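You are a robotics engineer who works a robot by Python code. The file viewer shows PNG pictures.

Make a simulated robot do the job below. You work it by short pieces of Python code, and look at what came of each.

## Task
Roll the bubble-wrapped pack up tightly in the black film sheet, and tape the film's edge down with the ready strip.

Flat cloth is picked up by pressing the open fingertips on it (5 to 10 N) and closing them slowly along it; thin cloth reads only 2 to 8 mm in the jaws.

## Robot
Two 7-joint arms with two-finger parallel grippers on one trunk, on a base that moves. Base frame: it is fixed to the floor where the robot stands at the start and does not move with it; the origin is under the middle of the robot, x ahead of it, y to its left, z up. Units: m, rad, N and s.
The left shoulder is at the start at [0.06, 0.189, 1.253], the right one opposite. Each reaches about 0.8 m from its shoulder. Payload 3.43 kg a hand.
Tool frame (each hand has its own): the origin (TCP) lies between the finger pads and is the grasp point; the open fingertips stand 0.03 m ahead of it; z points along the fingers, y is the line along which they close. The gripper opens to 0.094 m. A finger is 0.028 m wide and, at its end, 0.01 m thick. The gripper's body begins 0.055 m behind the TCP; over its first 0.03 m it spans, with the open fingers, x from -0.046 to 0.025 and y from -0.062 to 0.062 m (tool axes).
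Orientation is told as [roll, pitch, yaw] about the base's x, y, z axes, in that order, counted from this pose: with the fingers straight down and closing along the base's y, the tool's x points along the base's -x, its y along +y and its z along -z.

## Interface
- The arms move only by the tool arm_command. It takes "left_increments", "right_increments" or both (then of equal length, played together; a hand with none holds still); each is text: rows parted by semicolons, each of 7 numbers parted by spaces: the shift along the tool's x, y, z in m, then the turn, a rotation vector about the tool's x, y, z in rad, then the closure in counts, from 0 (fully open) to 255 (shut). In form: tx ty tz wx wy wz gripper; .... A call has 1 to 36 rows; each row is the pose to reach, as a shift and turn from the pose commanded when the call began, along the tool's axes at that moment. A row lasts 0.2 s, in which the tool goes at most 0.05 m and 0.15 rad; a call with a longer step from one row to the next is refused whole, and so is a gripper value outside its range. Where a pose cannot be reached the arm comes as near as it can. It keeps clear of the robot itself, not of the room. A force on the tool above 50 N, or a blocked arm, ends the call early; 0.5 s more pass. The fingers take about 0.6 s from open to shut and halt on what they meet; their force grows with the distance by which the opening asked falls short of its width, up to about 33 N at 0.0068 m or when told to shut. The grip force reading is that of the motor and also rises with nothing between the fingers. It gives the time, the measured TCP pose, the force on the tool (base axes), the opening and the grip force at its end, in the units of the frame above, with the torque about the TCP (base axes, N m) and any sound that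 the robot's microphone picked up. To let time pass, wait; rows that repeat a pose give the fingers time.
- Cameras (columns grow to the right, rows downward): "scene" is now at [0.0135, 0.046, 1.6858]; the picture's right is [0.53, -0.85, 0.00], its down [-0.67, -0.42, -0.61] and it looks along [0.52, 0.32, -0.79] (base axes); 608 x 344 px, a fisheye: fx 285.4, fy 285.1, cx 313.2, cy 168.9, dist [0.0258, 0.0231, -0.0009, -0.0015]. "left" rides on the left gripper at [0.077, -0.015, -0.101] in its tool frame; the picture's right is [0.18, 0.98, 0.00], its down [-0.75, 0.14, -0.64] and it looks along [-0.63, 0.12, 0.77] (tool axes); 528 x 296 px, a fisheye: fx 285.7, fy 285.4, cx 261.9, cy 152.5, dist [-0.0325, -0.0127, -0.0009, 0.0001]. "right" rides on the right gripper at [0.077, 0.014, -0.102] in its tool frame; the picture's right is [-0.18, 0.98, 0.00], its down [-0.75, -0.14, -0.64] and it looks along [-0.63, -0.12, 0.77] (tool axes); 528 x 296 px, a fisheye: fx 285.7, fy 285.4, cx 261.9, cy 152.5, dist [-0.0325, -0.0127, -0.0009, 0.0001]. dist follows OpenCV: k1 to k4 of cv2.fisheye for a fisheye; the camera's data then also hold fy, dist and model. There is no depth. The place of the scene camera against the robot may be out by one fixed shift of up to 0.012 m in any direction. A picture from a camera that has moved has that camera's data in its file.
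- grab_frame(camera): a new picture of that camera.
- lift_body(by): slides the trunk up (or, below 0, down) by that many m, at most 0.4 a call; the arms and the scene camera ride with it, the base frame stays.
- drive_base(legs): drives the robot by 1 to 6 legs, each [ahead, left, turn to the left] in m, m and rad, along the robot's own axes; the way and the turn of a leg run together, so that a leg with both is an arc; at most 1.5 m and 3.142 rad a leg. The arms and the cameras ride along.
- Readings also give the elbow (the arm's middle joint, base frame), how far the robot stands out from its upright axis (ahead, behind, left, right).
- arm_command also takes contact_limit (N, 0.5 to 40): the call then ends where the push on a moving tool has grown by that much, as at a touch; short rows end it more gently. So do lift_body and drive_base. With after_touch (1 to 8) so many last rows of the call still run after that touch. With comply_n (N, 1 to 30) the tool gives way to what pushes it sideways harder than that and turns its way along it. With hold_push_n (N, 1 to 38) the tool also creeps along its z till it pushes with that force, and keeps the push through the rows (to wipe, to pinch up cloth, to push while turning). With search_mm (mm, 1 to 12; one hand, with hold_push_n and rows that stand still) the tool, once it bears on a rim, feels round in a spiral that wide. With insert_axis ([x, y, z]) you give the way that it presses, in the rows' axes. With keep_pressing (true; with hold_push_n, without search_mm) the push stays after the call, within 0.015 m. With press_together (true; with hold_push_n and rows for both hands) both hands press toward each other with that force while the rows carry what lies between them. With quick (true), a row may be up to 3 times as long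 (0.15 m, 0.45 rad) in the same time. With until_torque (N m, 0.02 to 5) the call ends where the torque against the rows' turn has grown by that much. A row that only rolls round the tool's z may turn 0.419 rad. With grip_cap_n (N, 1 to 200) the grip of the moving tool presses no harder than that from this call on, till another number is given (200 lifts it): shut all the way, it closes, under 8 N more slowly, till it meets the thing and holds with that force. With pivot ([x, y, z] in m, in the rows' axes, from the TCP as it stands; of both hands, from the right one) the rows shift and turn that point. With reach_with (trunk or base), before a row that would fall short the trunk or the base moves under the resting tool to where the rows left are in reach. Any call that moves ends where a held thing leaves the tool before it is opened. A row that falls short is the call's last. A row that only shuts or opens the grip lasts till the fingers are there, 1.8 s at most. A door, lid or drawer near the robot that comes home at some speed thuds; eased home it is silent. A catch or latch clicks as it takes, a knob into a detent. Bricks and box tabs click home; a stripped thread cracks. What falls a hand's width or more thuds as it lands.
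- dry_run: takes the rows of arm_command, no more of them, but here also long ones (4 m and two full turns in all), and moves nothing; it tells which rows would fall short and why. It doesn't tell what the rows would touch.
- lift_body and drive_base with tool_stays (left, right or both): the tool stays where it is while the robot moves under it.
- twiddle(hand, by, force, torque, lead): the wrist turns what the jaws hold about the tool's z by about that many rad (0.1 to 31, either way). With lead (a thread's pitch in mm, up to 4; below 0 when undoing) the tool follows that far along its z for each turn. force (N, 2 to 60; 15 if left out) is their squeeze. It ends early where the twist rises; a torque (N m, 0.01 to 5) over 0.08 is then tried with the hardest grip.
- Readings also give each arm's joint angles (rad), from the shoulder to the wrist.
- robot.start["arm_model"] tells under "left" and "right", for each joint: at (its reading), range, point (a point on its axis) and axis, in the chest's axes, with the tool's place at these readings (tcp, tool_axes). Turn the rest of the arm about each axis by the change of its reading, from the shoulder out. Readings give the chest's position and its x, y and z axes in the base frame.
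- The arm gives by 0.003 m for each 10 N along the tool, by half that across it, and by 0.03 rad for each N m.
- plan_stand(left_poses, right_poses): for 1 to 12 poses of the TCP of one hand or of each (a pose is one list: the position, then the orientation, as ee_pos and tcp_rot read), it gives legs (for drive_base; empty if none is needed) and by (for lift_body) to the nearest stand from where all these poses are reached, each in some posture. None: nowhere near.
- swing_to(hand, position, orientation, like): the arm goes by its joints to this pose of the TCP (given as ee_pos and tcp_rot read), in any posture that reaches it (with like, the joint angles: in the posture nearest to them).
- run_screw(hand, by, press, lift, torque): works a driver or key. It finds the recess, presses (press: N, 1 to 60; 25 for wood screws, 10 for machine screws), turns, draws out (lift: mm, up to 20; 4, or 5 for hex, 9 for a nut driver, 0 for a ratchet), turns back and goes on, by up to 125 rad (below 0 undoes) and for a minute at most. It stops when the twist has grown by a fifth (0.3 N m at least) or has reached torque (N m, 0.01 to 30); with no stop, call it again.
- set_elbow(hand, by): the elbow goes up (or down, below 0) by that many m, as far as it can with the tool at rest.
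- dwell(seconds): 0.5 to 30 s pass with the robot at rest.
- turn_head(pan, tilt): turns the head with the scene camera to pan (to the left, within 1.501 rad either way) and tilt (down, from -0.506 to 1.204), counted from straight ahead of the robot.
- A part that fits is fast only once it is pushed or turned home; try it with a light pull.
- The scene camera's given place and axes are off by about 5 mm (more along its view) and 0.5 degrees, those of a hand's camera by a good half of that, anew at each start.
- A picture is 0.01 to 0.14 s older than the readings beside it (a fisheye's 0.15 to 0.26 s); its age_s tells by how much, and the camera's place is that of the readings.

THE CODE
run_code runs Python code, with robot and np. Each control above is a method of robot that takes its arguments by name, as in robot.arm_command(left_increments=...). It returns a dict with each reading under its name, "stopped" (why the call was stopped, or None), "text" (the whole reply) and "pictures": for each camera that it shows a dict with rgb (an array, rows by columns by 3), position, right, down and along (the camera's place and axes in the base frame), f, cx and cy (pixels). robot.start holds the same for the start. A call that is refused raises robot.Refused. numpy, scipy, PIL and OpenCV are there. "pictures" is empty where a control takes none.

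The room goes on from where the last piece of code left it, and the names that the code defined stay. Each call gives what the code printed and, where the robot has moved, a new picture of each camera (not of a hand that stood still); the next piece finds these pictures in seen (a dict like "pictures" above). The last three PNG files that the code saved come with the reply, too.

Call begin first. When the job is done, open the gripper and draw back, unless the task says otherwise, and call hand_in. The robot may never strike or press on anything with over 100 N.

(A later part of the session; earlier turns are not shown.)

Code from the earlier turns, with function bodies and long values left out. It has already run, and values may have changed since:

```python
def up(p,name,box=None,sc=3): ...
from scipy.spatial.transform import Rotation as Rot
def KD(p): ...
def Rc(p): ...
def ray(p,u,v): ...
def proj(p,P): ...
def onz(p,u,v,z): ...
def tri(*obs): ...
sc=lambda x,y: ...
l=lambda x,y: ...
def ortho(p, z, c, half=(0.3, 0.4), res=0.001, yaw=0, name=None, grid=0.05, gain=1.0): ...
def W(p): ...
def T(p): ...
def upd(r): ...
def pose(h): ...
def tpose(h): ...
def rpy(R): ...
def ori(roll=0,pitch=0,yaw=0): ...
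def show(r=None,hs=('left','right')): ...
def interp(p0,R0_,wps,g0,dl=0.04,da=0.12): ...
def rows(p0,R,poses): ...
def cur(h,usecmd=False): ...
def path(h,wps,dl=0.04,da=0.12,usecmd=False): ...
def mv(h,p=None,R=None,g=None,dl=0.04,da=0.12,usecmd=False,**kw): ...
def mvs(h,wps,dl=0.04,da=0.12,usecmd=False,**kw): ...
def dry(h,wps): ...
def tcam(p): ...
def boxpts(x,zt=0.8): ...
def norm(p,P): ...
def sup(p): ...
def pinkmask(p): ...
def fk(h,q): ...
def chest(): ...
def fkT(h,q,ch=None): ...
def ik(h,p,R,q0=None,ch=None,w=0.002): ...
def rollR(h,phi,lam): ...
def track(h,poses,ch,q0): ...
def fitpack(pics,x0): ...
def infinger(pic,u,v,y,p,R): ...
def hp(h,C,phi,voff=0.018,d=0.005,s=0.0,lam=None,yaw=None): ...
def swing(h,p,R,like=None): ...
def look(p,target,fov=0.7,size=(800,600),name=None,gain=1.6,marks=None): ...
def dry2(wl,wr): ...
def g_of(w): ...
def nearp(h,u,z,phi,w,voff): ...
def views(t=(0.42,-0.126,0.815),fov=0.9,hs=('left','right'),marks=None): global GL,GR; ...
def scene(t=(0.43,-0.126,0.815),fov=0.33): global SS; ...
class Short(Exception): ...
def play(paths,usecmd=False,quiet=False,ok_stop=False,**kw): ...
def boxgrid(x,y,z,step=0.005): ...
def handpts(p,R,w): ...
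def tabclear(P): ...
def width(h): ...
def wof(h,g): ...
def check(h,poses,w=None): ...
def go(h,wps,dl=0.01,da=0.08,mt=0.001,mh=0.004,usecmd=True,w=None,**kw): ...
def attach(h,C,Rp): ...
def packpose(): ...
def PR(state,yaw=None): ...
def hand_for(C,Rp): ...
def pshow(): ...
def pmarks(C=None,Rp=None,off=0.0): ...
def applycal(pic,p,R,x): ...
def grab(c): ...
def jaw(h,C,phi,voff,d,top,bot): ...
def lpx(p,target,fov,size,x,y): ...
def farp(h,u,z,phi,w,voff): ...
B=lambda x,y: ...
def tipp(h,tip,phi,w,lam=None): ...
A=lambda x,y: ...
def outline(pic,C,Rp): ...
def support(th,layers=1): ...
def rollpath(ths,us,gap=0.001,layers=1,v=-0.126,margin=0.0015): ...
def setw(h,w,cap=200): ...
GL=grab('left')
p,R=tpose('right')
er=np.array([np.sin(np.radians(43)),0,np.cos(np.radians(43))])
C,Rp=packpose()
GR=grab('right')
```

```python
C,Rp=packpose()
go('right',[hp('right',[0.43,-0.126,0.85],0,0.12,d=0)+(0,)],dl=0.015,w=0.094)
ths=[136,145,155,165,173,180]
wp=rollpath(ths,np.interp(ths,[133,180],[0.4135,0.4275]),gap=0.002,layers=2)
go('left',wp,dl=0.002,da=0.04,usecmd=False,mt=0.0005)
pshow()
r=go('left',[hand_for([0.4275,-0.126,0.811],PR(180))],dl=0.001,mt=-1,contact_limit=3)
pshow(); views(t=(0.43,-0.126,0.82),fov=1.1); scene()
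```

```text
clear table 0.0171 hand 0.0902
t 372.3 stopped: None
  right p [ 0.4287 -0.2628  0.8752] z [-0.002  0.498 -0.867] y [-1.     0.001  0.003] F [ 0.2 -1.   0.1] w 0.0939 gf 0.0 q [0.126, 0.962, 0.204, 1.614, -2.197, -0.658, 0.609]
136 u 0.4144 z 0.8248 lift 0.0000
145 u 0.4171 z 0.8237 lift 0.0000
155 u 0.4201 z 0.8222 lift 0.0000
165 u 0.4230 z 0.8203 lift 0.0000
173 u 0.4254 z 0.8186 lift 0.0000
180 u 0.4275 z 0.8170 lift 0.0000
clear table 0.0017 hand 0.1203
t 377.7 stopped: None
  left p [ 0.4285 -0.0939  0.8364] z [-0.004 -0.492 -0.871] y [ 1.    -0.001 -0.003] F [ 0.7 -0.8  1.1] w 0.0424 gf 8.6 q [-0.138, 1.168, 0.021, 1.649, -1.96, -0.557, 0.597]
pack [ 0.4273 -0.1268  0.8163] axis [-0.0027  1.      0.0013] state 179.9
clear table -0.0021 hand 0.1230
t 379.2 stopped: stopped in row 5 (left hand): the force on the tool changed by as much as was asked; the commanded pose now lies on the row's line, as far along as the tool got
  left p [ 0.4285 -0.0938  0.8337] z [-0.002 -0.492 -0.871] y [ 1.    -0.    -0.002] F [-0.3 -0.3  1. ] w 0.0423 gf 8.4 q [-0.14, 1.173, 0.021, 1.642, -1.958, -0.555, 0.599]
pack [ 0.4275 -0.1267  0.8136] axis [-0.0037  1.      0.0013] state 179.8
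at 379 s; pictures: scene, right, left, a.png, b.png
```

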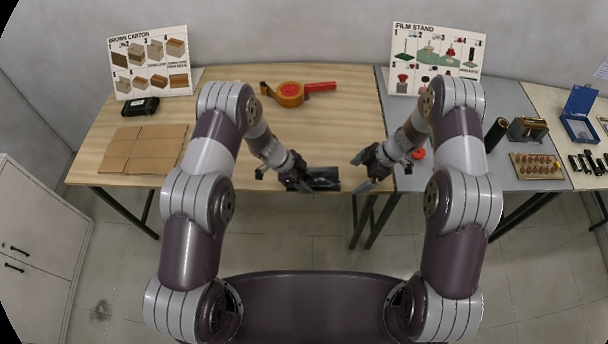

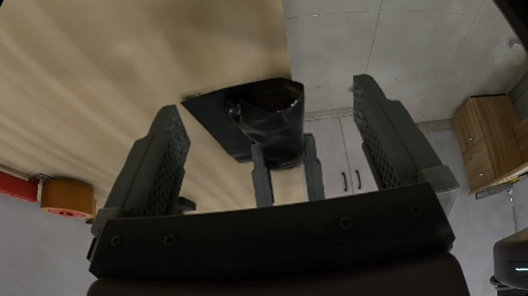

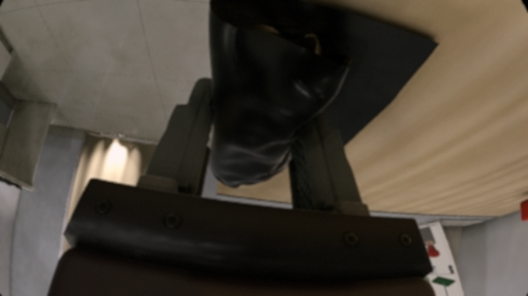

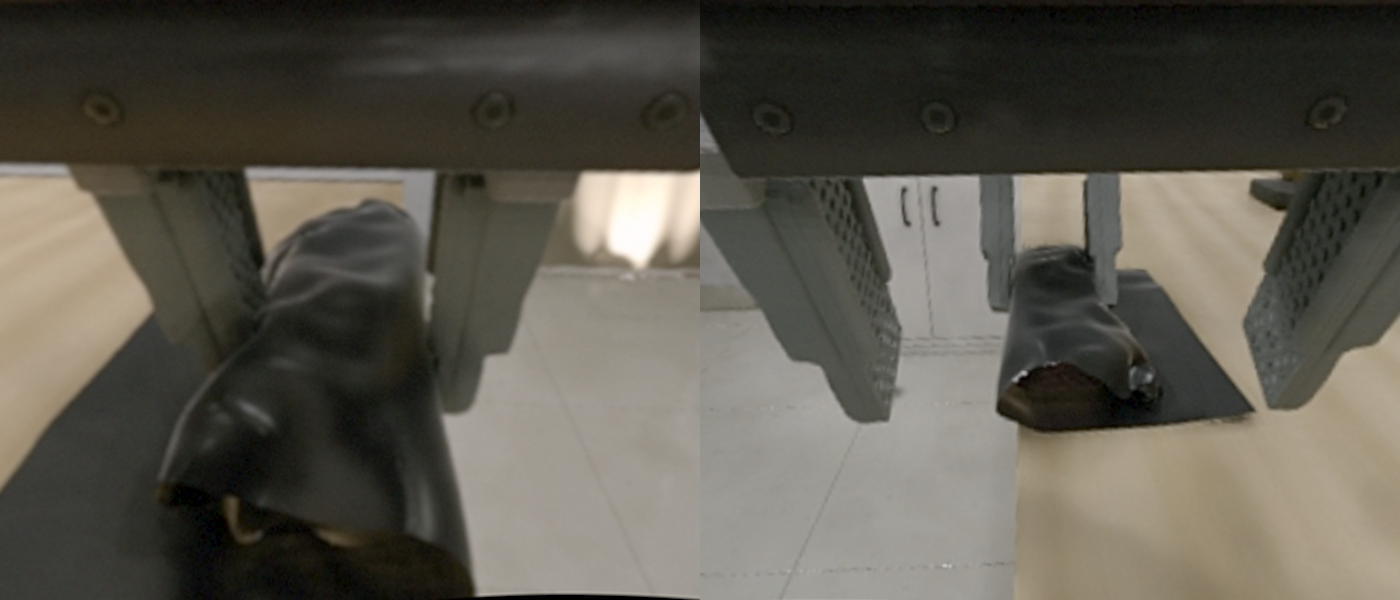

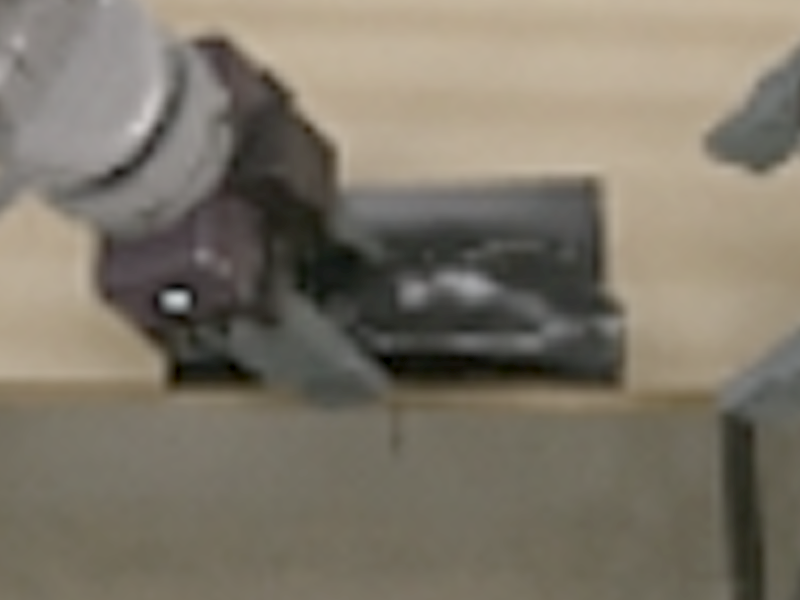

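```python
C,Rp=packpose()
go('left',[hand_for(C+[0,0,0.0008],Rp)],dl=0.001,mt=-1,usecmd=False,quiet=True)
mv('left',None,None,g=g_of(0.056))
go('left',[hp('left',C,0,0.03,d=-0.045)+(g_of(0.056),)],dl=0.006,usecmd=False,mt=-1)
go('left',[hp('left',C,0,0.12,d=-0.03)+(0,)],dl=0.015,w=0.094)
C1=np.array([0.4275,-0.1267,0.815])
go('right',[hp('right',C1,0,0.07,d=-0.075,lam=18)+(0,)],dl=0.015,w=0.094)
GA=grab('right'); look(GA,(0.44,-0.135,0.815),0.9,size=(1000,850),name='a.png',gain=2.6,marks=outline(GA,C1,PR(180)))
GL=grab('left'); look(GL,(0.43,-0.09,0.815),0.7,size=(900,750),name='c.png',gain=2.6,marks=pmarks(C1,PR(180)))
SS=grab('scene'); ortho(SS,0.815,(0.44,-0.125),(0.08,0.13),res=0.0003,name='b.png',gain=2.0);
```

```text
clear table 0.0014 hand 0.1227
t 380.5 stopped: None
  left p [ 0.4302 -0.0942  0.8339] z [-0.004 -0.492 -0.871] y [ 1.    -0.001 -0.003] F [ 0.5 -0.7 -0.4] w 0.0561 gf 0.1 q [-0.138, 1.173, 0.021, 1.641, -1.962, -0.557, 0.602]
  >> left_mean force: [0.06, 0.32, 0.22]
  >> right_mean force: [-0.57, 0.22, 0.19]
clear table 0.0064 hand 0.1213
t 382.8 stopped: None
  left p [ 0.4256 -0.083   0.8843] z [-0.002 -0.5   -0.866] y [ 1.    -0.001 -0.002] F [ 1.3  0.1 -1. ] w 0.0561 gf 0.0 q [-0.106, 1.031, 0.01, 1.752, -2.035, -0.59, 0.654]
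clear table 0.0366 hand 0.1397
t 384.5 stopped: None
  left p [0.427  0.0093 0.8678] z [ 0.002 -0.503 -0.864] y [ 1.    -0.001  0.003] F [-0.9  0.9 -0.1] w 0.0939 gf 0.1 q [0.11, 1.073, 0.024, 1.712, -2.159, -0.644, 0.557]
clear table 0.0514 hand 0.1715
t 386.1 stopped: None
  right p [ 0.4265 -0.2065  0.9184] z [ 0.006  0.306 -0.952] y [-1.     0.006 -0.005] F [0.4 0.1 0.4] w 0.0939 gf 0.1 q [-0.103, 0.826, 0.129, 1.749, -2.445, -0.496, 1.058]
at 386 s; pictures: scene, right, left, a.png, c.png, b.png
```

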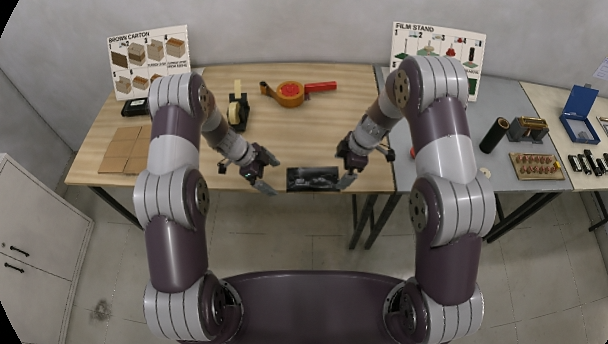

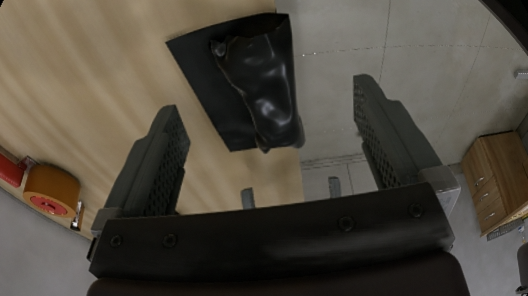

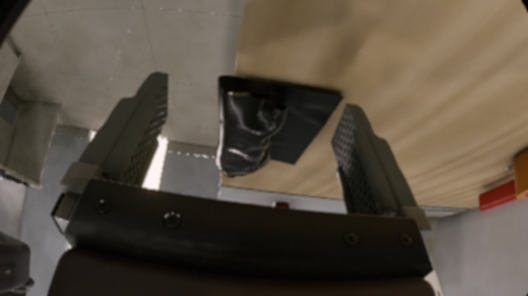

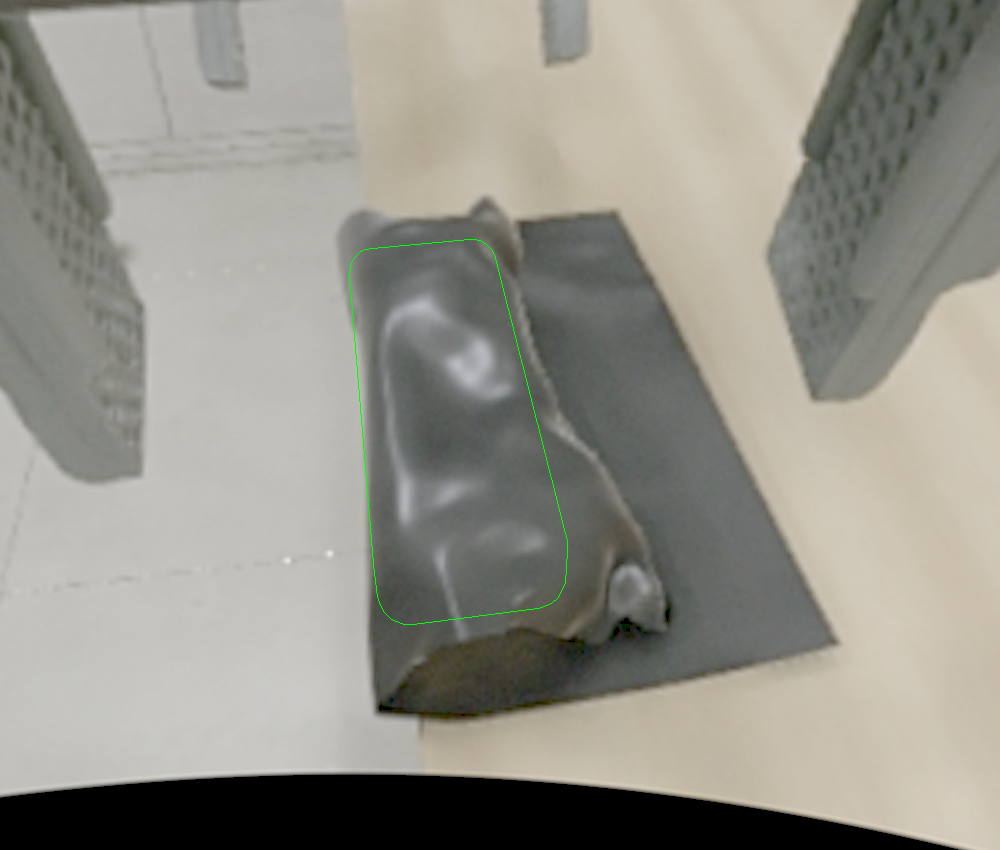

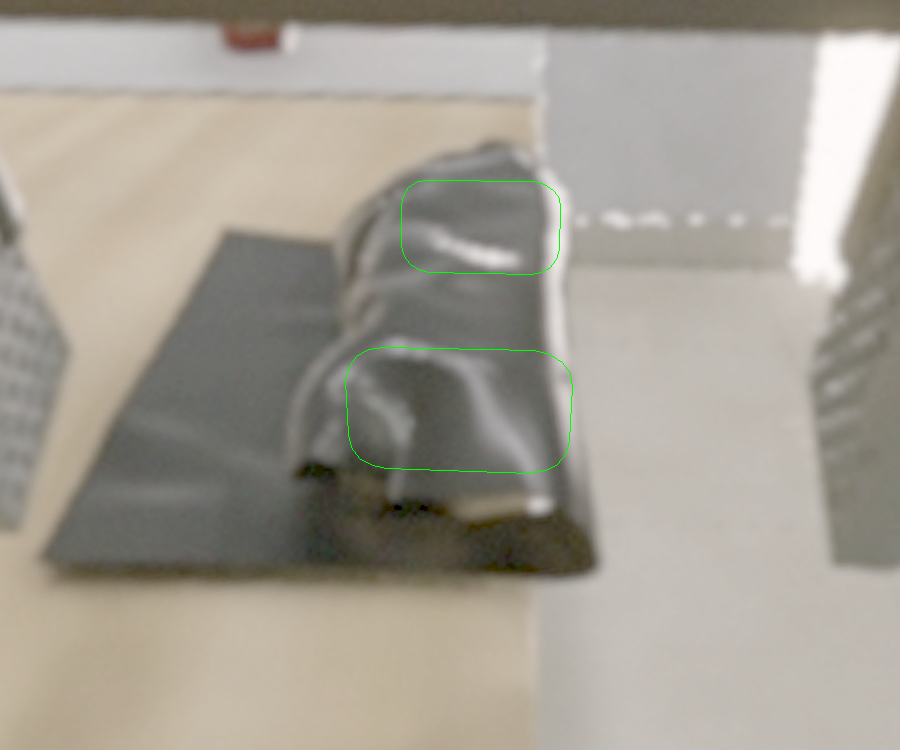

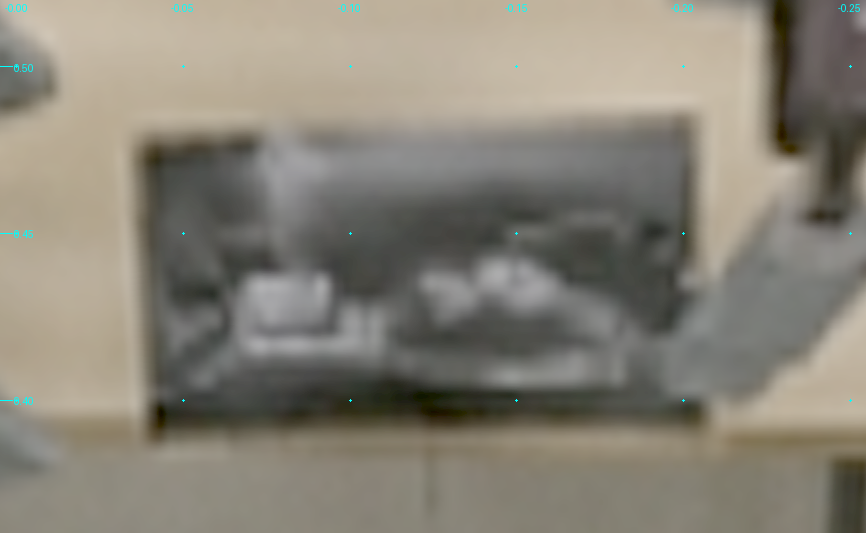

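```python
C1=np.array([0.4285,-0.1265,0.815])
go('right',[hp('right',C1+[0,0,0.01],-30,0.12,d=-0.04)+(0,)],dl=0.015,w=0.094)
setw('left',0.06)
go('left',[jaw('left',C1,0,0.016,-0.04,0.031,-0.029),jaw('left',C1,0,0.016,-0.012,0.030,-0.028)],dl=0.012)
go('left',[jaw('left',C1,0,0.016,0.003,0.028,-0.027)],dl=0.003)
GL=grab('left'); look(GL,(0.43,-0.10,0.815),1.2,size=(800,650),name='c.png',gain=2.6,marks=pmarks(C1,PR(180)))
mv('left',None,None,g=255,usecmd=True,grip_cap_n=10)
def regrab(h,C,state):
    """pack centred between the jaws of h, aligned to them"""
    p,R=tpose(h); y=R[:,1]; C=np.asarray(C,float); C=C-y*((C-p)@y); Rp=PR(state)
    k=np.argmax(np.abs(Rp.T@y)); a=Rp[:,k]*np.sign(Rp[:,k]@y); w=np.cross(a,y)
    attach(h,C,Rot.from_rotvec(w).as_matrix()@Rp); pshow()
regrab('left',C1,180)
views(t=(0.43,-0.126,0.82),fov=1.1,marks=pmarks()); scene()
```

```text
clear table 0.0486 hand 0.1762
t 388.2 stopped: None
  right p [ 0.3952 -0.263   0.8822] z [ 0.437  0.498 -0.749] y [-0.864  0.002 -0.503] F [ 0.2  0.6 -0.9] w 0.0939 gf 0.1 q [0.178, 0.431, 1.037, 1.548, -1.154, -0.668, -0.689]
left width 0.0601
clear table 0.0200 hand 0.1161
t 391.5 stopped: None
  left p [ 0.4289 -0.0957  0.8526] z [-0.002 -0.502 -0.865] y [ 1.    -0.005  0.001] F [-0.7 -0.4 -0.4] w 0.058 gf 0.1 q [-0.138, 1.108, 0.051, 1.656, -1.976, -0.572, 0.621]
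clear table 0.0050 hand 0.1174
t 393.0 stopped: None
  left p [ 0.426  -0.0948  0.8379] z [-0.004 -0.502 -0.865] y [ 1.    -0.006 -0.001] F [ 0.1 -0.3 -0.1] w 0.0552 gf 0.1 q [-0.136, 1.141, 0.065, 1.634, -1.948, -0.564, 0.585]
t 394.2 stopped: None
  left p [ 0.4274 -0.0946  0.8388] z [-0.002 -0.499 -0.867] y [ 1.    -0.003  0.   ] F [0.2 0.3 0.4] w 0.0426 gf 8.0 q [-0.138, 1.14, 0.065, 1.634, -1.948, -0.562, 0.585]
  >> left_mean force: [0.14, -0.01, 0.07]
  >> right_mean force: [0.02, 0.02, 0.0]
pack [ 0.4273 -0.1265  0.815 ] axis [ 0.0032  1.     -0.    ] state 180.0
at 394 s; pictures: scene, right, left, c.png, a.png, b.png
```

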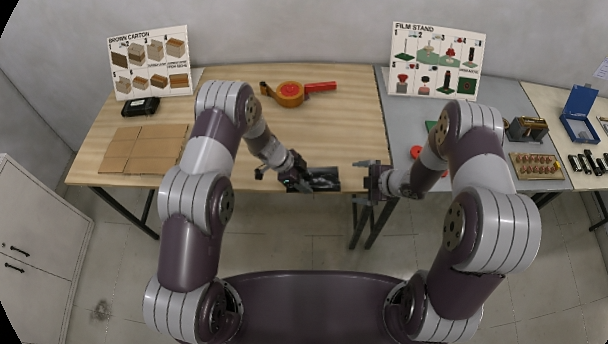

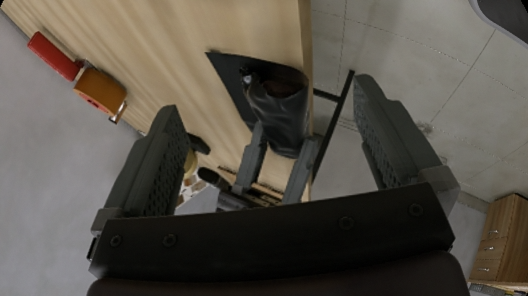

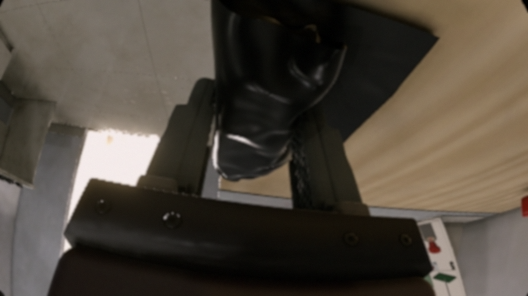

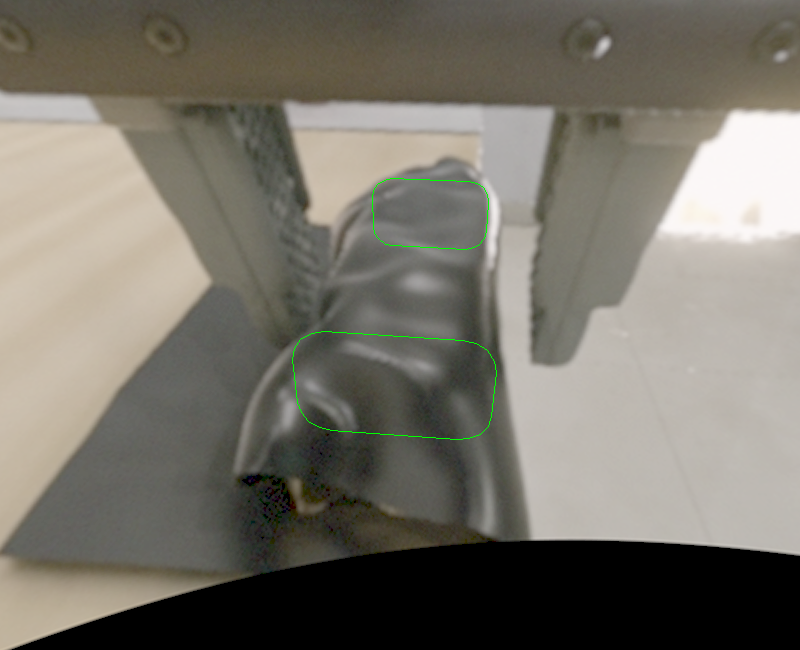

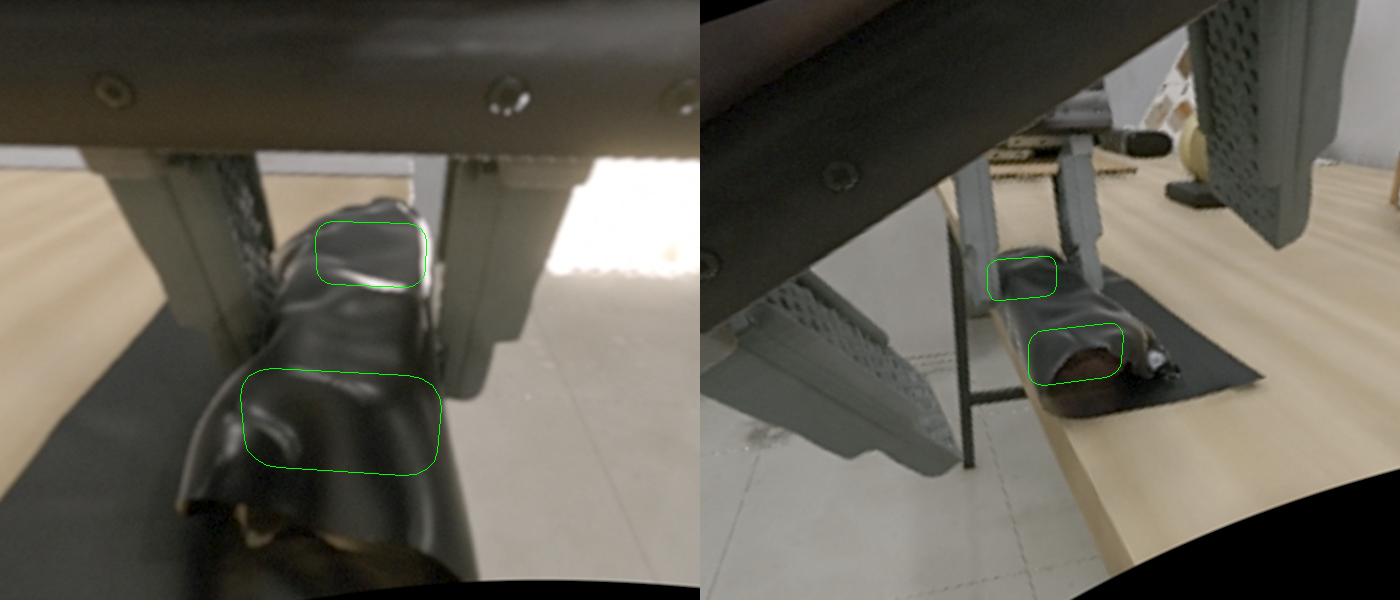

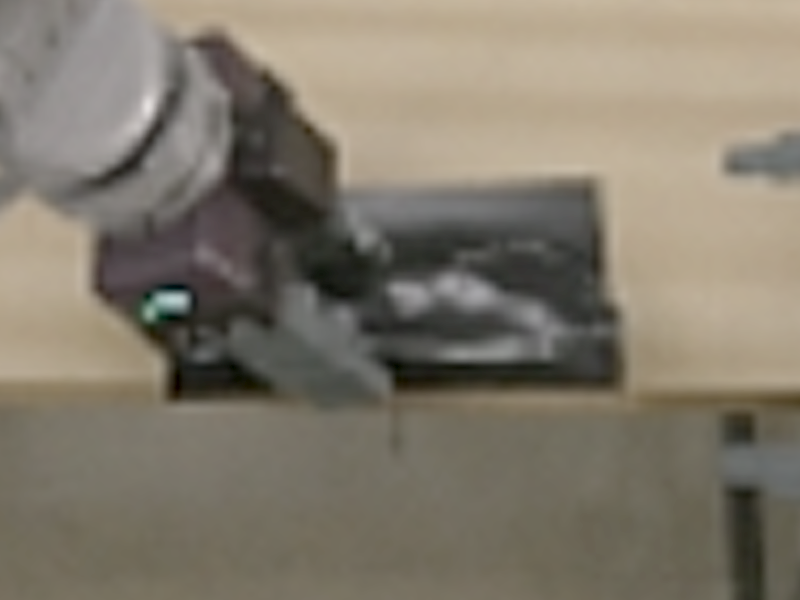

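```python
wp=rollpath([183,188,195],[0.418,0.407,0.3975],gap=0.0005,layers=2,margin=0.001)
go('left',wp,dl=0.003,da=0.04,usecmd=False,mt=0.0005)
C,Rp=packpose(); pshow()
setw('right',0.06)
go('right',[hp('right',C+[0,0,0.015],-55,0.07,d=-0.055)+(g_of(0.06),),jaw('right',C,-75,0.018,-0.042,0.025,-0.025)],dl=0.015)
C,Rp=packpose(); pshow()
GR=grab('right'); look(GR,(0.395,-0.15,0.82),1.2,size=(900,700),name='a.png',gain=2.4,marks=outline(GR,*packpose())); scene()
```

```text
183 u 0.4180 z 0.8162 lift 0.0000
188 u 0.4070 z 0.8173 lift 0.0000
195 u 0.3975 z 0.8188 lift 0.0000
clear table 0.0018 hand 0.1156
t 396.8 stopped: None
  left p [ 0.4045 -0.0946  0.8419] z [-0.218 -0.502 -0.837] y [ 0.967  0.004 -0.254] F [ 0.4 -0.3 -0.3] w 0.0424 gf 9.8 q [-0.129, 1.216, -0.01, 1.564, -2.279, -0.763, 1.011]
pack [ 0.3986 -0.1266  0.819 ] axis [-0.0053  1.     -0.0028] state 194.7
right width 0.06
clear table 0.0487 hand 0.0234
t 400.6 stopped: None
  right p [ 0.3319 -0.1617  0.8358] z [ 0.839  0.496 -0.223] y [-0.254 -0.005 -0.967] F [ 0.5  0.3 -0.3] w 0.05 gf 0.0 q [-0.33, 0.782, 1.473, 1.229, -0.194, -1.682, -1.511]
pack [ 0.3983 -0.1261  0.8189] axis [-0.0019  1.     -0.0022] state 194.9
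at 401 s; pictures: scene, right, left, a.png, b.png
```

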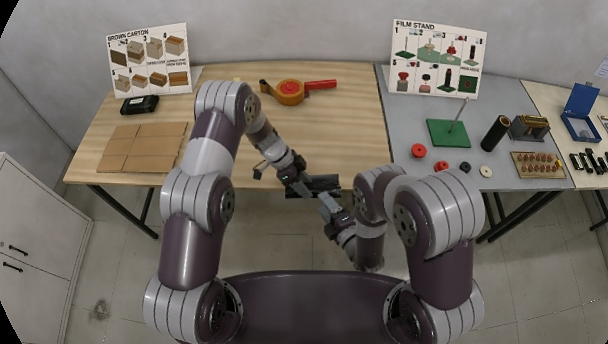

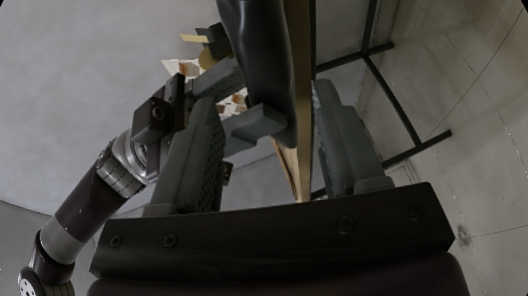

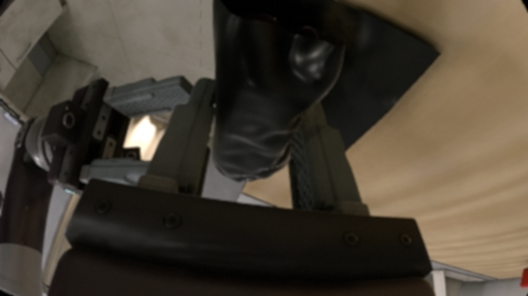

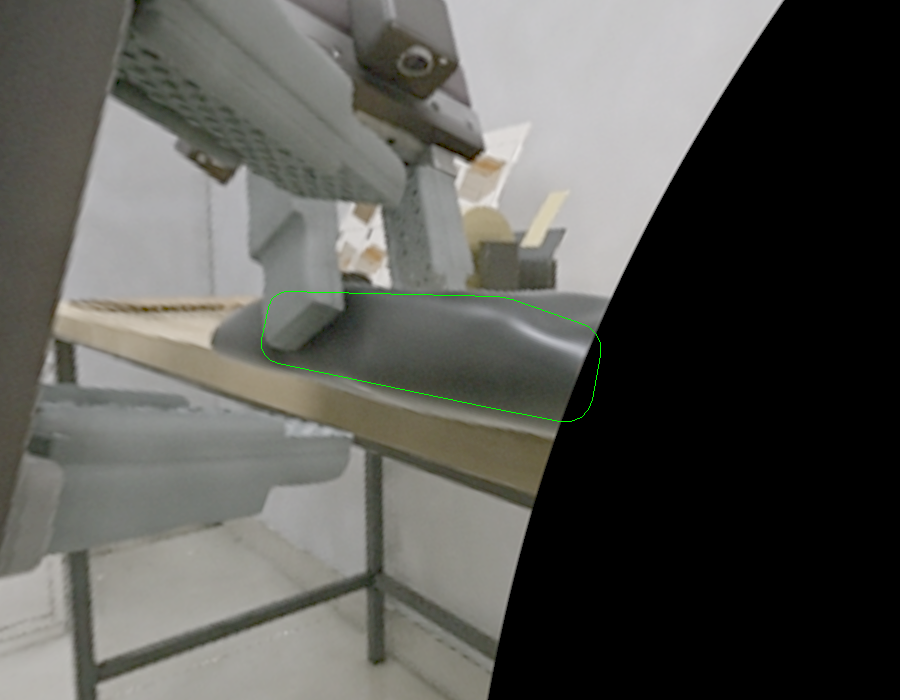

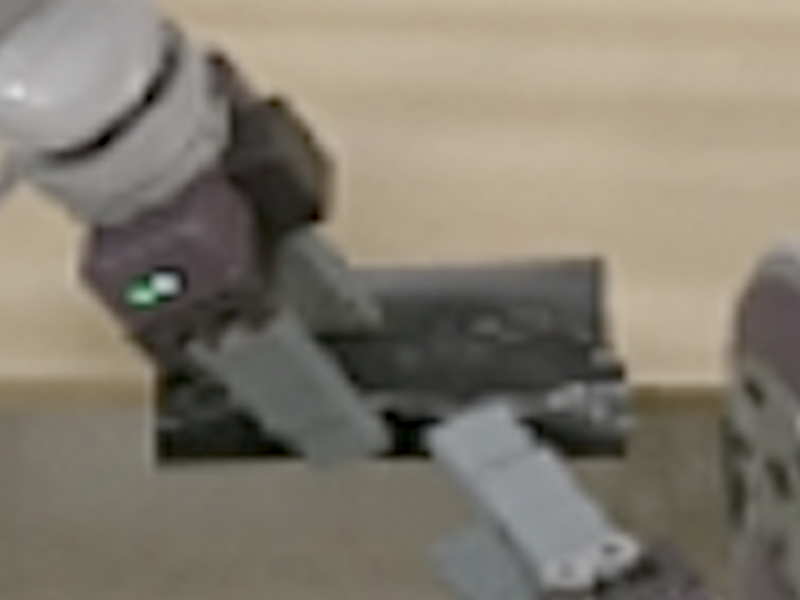

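```python
go('left',[hand_for([0.3965,-0.126,0.8188],PR(195))],dl=0.002,mt=0.0005,quiet=True)
C,Rp=packpose(); pshow()
go('right',[jaw('right',C,-75,0.018,-0.026,0.022,-0.022),jaw('right',C,-75,0.018,-0.012,0.0195,-0.0195),jaw('right',C,-75,0.018,0.005,0.0185,-0.0185)],dl=0.003)
GR=grab('right'); look(GR,(0.395,-0.16,0.82),1.2,size=(800,650),name='c.png',gain=2.4,marks=outline(GR,*packpose()))
mv('right',None,None,g=255,usecmd=True,grip_cap_n=10)
show(); views(t=(0.40,-0.126,0.82),fov=1.3); scene()
```

```text
clear table 0.0019 hand 0.0253
pack [ 0.3969 -0.1272  0.819 ] axis [-0.0044  1.     -0.0041] state 194.8
clear table 0.0058 hand 0.0169
t 405.0 stopped: None
  right p [ 0.3773 -0.1618  0.824 ] z [ 0.838  0.498 -0.223] y [-0.255 -0.004 -0.967] F [-0.1  0.  -0.4] w 0.0372 gf 0.0 q [-0.253, 0.86, 1.377, 1.127, -0.271, -1.562, -1.503]
t 406.1 stopped: None
  right p [ 0.3771 -0.1618  0.8239] z [ 0.838  0.498 -0.222] y [-0.254 -0.003 -0.967] F [-0.3  0.3 -1.1] w 0.0292 gf 9.4 q [-0.253, 0.86, 1.377, 1.126, -0.269, -1.564, -1.504]
  >> left_mean force: [0.36, 0.2, -0.05]
  >> right_mean force: [-0.18, -0.03, -0.04]
t 406.1 stopped: None
  left p [ 0.4031 -0.0952  0.8421] z [-0.222 -0.504 -0.835] y [ 0.966  0.001 -0.258] F [ 1.2 -0.1  1.3] w 0.0424 gf 9.9 q [-0.129, 1.183, -0.012, 1.59, -2.283, -0.77, 1.018]
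  right p [ 0.3771 -0.1618  0.8239] z [ 0.838  0.498 -0.222] y [-0.254 -0.003 -0.967] F [-0.3  0.3 -1.1] w 0.0292 gf 9.4 q [-0.253, 0.86, 1.377, 1.126, -0.269, -1.564, -1.504]
  >> left_mean force: [0.36, 0.2, -0.05]
  >> right_mean force: [-0.18, -0.03, -0.04]
at 407 s; pictures: scene, right, c.png, a.png, b.png
```

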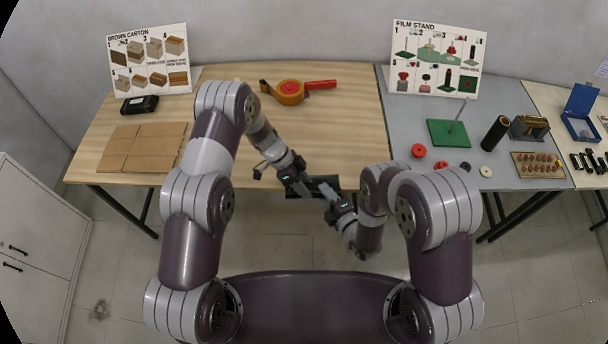

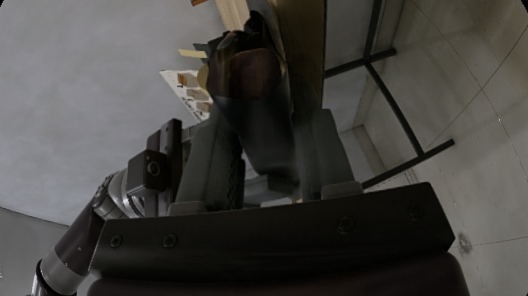

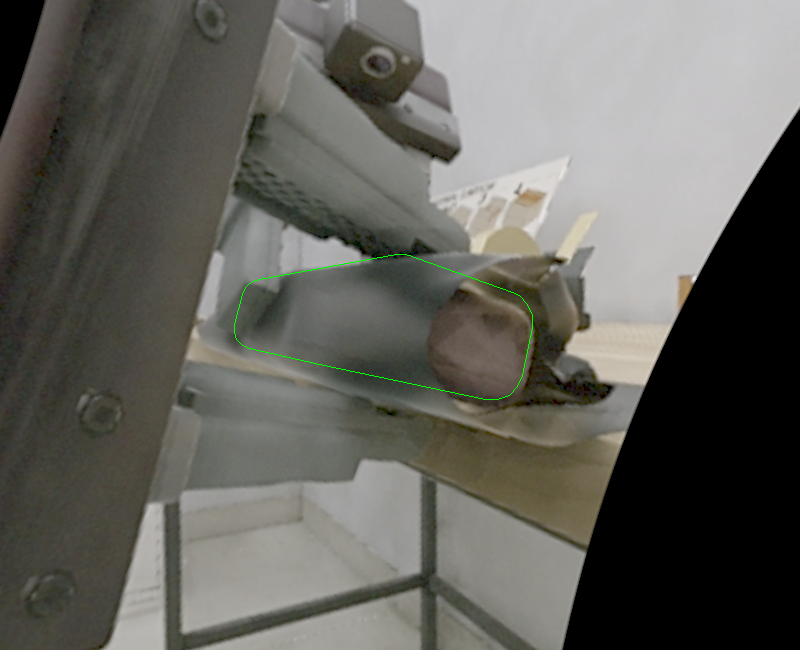

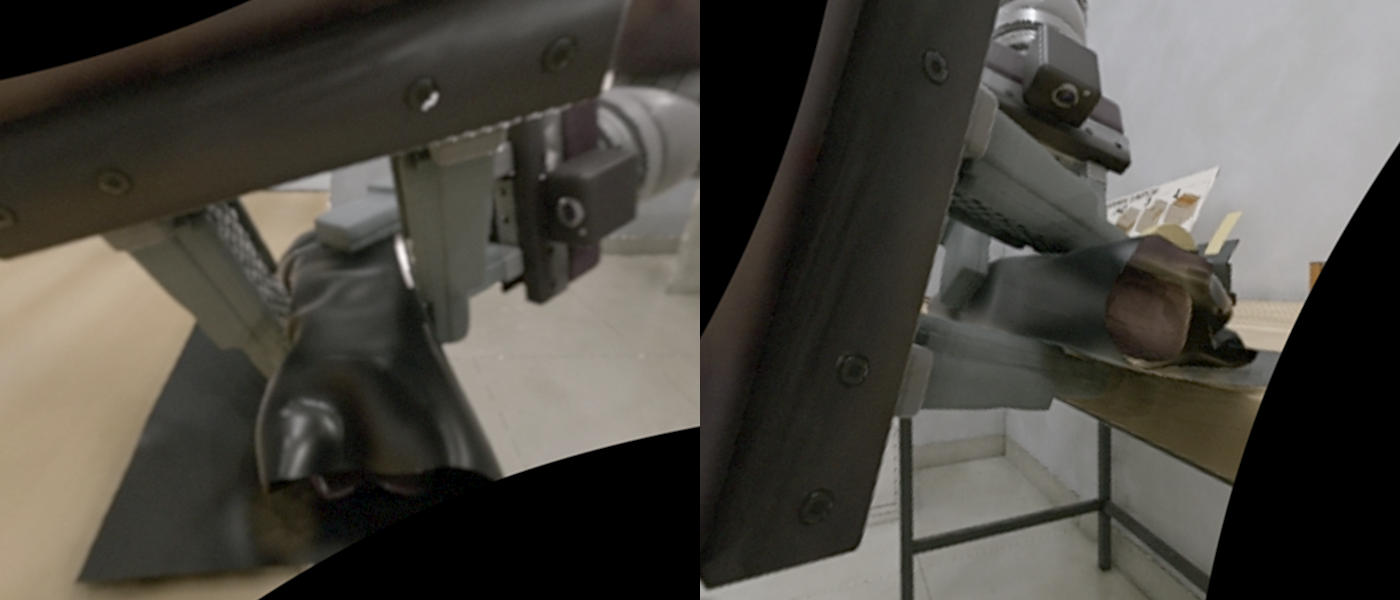

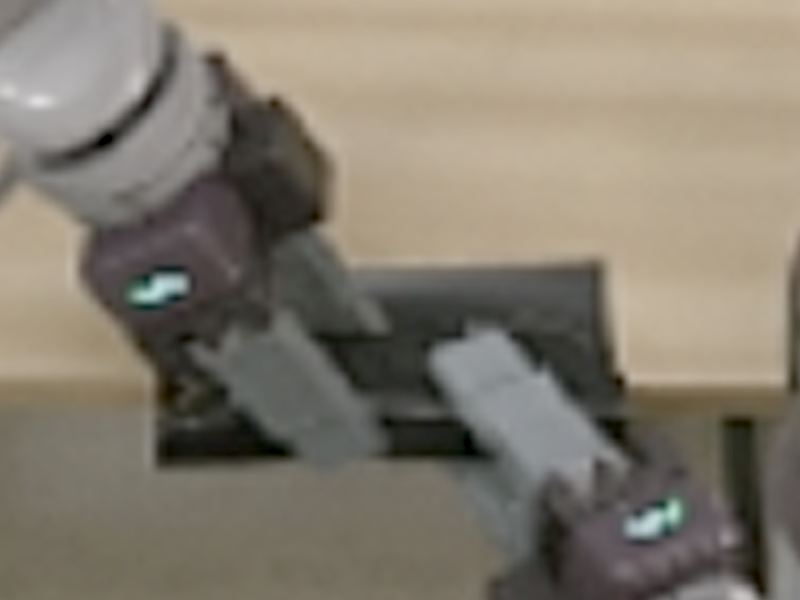

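```python
C,Rp=packpose(); regrab('right',C,195)
mv('left',None,None,g=g_of(0.049))
go('left',[hp('left',C+[0,0,0.001],15,0.03,d=-0.045)+(g_of(0.049),)],dl=0.005,usecmd=False,mt=-0.001)
go('left',[hp('left',C+[0.02,0,0.0],-25,0.12,d=-0.04)+(0,)],dl=0.015,w=0.094)
ths=[200,210,220,230,240,250,260,270]
wp=rollpath(ths,np.interp(ths,[195,210,230,250,270],[0.397,0.4005,0.407,0.413,0.418]),gap=0.001,layers=2)
go('right',wp,dl=0.003,da=0.05,mt=0.0005)
pshow()
r=go('right',[hand_for([0.418,-0.126,0.818],PR(270))],dl=0.001,mt=-1,contact_limit=2.5)
pshow();views(t=(0.42,-0.126,0.82),fov=1.1,marks=pmarks()); scene()
```

```text
pack [ 0.3969 -0.1272  0.8186] axis [-0.0009  1.     -0.0033] state 194.7
t 407.1 stopped: None
  left p [ 0.403  -0.0951  0.8421] z [-0.223 -0.504 -0.834] y [ 0.966  0.001 -0.259] F [-0.  -0.6  0.1] w 0.0493 gf 0.1 q [-0.129, 1.185, -0.012, 1.59, -2.285, -0.771, 1.021]
  >> left_mean force: [0.12, 0.53, -0.12]
  >> right_mean force: [-0.56, -0.12, -0.02]
clear table 0.0056 hand 0.0239
t 409.8 stopped: None
  left p [ 0.4157 -0.0812  0.8874] z [-0.222 -0.504 -0.835] y [ 0.966  0.001 -0.258] F [0.4 0.5 0.4] w 0.0493 gf 0.1 q [-0.098, 1.091, -0.042, 1.618, -2.37, -0.845, 1.103]
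clear table 0.0449 hand 0.0562
t 412.1 stopped: None
  left p [0.3882 0.0089 0.8784] z [ 0.368 -0.497 -0.785] y [0.906 0.002 0.424] F [ 0.1 -0.8 -0.2] w 0.0938 gf 0.1 q [0.15, 0.684, 0.529, 1.89, -1.133, -0.651, -0.702]
200 u 0.3982 z 0.8203 lift 0.0000
210 u 0.4005 z 0.8220 lift 0.0000
220 u 0.4037 z 0.8234 lift 0.0000
230 u 0.4070 z 0.8244 lift 0.0000
240 u 0.4100 z 0.8249 lift 0.0000
250 u 0.4130 z 0.8251 lift 0.0000
260 u 0.4155 z 0.8247 lift 0.0000
270 u 0.4180 z 0.8240 lift 0.0000
clear table 0.0051 hand 0.1227
t 418.6 stopped: None
  right p [ 0.418  -0.1622  0.8446] z [ 0.006  0.492 -0.871] y [-1.     0.004 -0.004] F [ 0.4 -0.2  1.2] w 0.0289 gf 8.4 q [-0.12, 0.981, 0.243, 1.614, -1.946, -0.552, 0.585]
pack [ 0.4183 -0.1278  0.8238] axis [ 0.0043  1.     -0.0068] state 269.8
clear table 0.0056 hand 0.1229
t 419.9 stopped: stopped in row 3 (right hand): the force on the tool changed by as much as was asked; the commanded pose now lies on the row's line, as far along as the tool got
  right p [ 0.4194 -0.1629  0.8443] z [ 0.006  0.492 -0.871] y [-1.     0.004 -0.004] F [-0.2  0.4  0.5] w 0.029 gf 8.4 q [-0.119, 0.983, 0.246, 1.613, -1.944, -0.552, 0.578]
pack [ 0.4196 -0.1285  0.8235] axis [ 0.0043  1.     -0.0068] state 269.8
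at 421 s; pictures: scene, right, left, a.png, b.png
```

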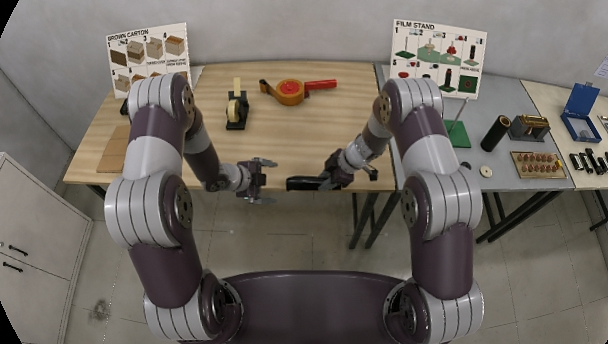

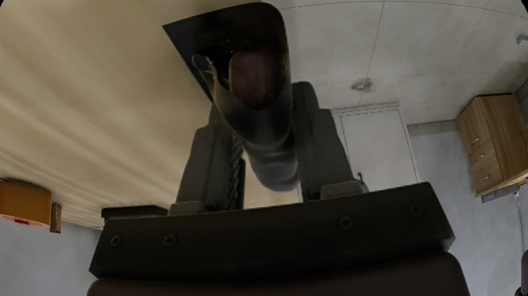

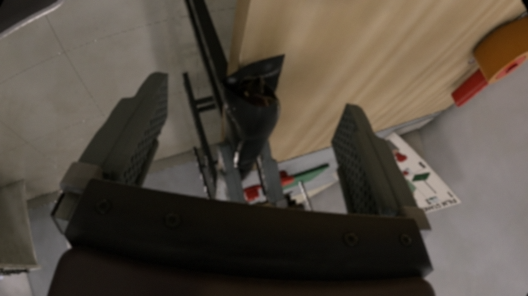

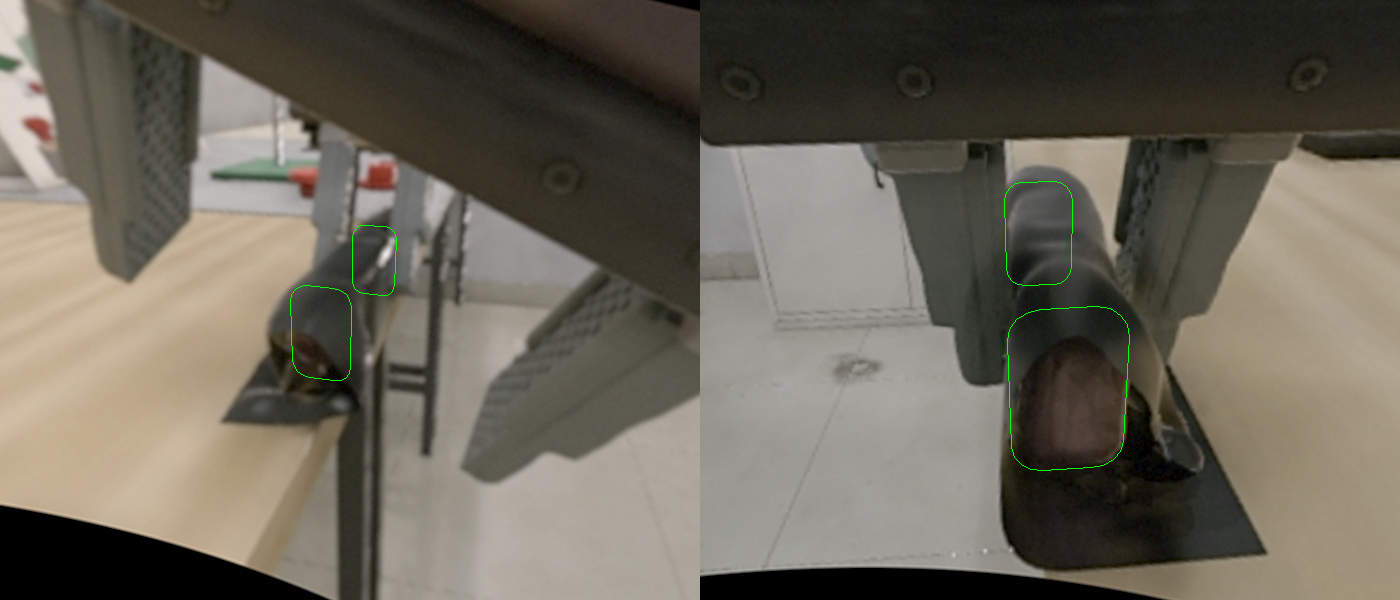

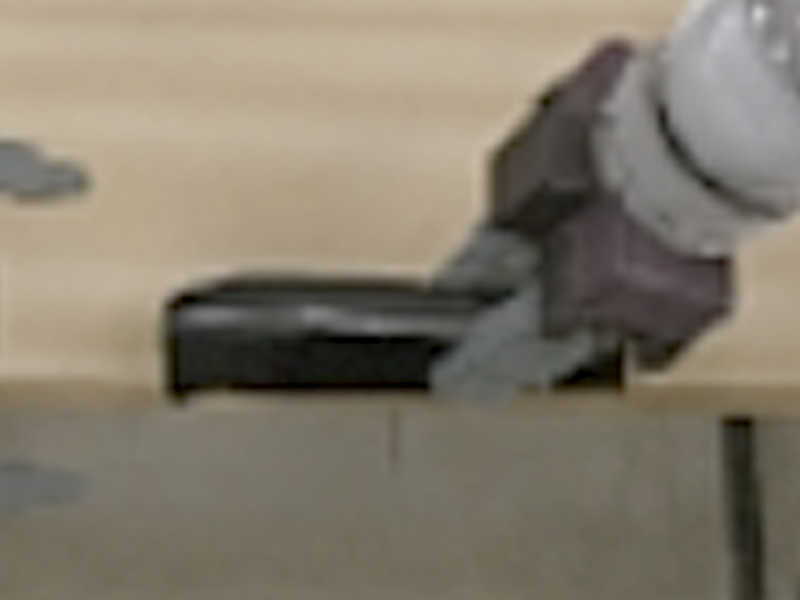

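```python
ths=[280,290,300,307,313]
wp=rollpath(ths,np.interp(ths,[270,313],[0.419,0.4145]),gap=0.001,layers=2)
go('right',wp,dl=0.003,da=0.05,mt=0.0005,usecmd=False)
C,Rp=packpose(); pshow()
setw('left',0.06)
go('left',[jaw('left',C,-47,0.018,-0.042,0.03,-0.03)],dl=0.012)
pshow();views(t=(0.415,-0.126,0.82),fov=1.2,marks=pmarks()); scene()
```

```text
280 u 0.4180 z 0.8247 lift 0.0000
290 u 0.4169 z 0.8251 lift 0.0000
300 u 0.4159 z 0.8249 lift 0.0000
307 u 0.4151 z 0.8266 lift 0.0020
313 u 0.4145 z 0.8276 lift 0.0035
clear table 0.0018 hand 0.1223
t 425.0 stopped: None
  right p [ 0.4263 -0.1617  0.8415] z [-0.591  0.501 -0.632] y [-0.733 -0.007  0.68 ] F [ 0.7 -0.3 -0.5] w 0.029 gf 8.7 q [-0.089, 1.593, -0.117, 0.876, -2.552, -1.506, 1.604]
pack [ 0.4122 -0.127   0.8267] axis [-0.0023  1.      0.0081] state 312.8
left width 0.0599
clear table 0.0495 hand 0.0315
t 428.3 stopped: None
  left p [ 0.3637 -0.093   0.8713] z [ 0.639 -0.494 -0.59 ] y [0.679 0.003 0.734] F [ 0.2 -0.2  0.2] w 0.0599 gf 0.1 q [-0.25, 0.632, 0.89, 1.848, -0.363, -1.152, -1.243]
pack [ 0.4121 -0.1274  0.8267] axis [-0.0037  1.      0.0084] state 312.9
at 430 s; pictures: scene, right, left, a.png, b.png
```

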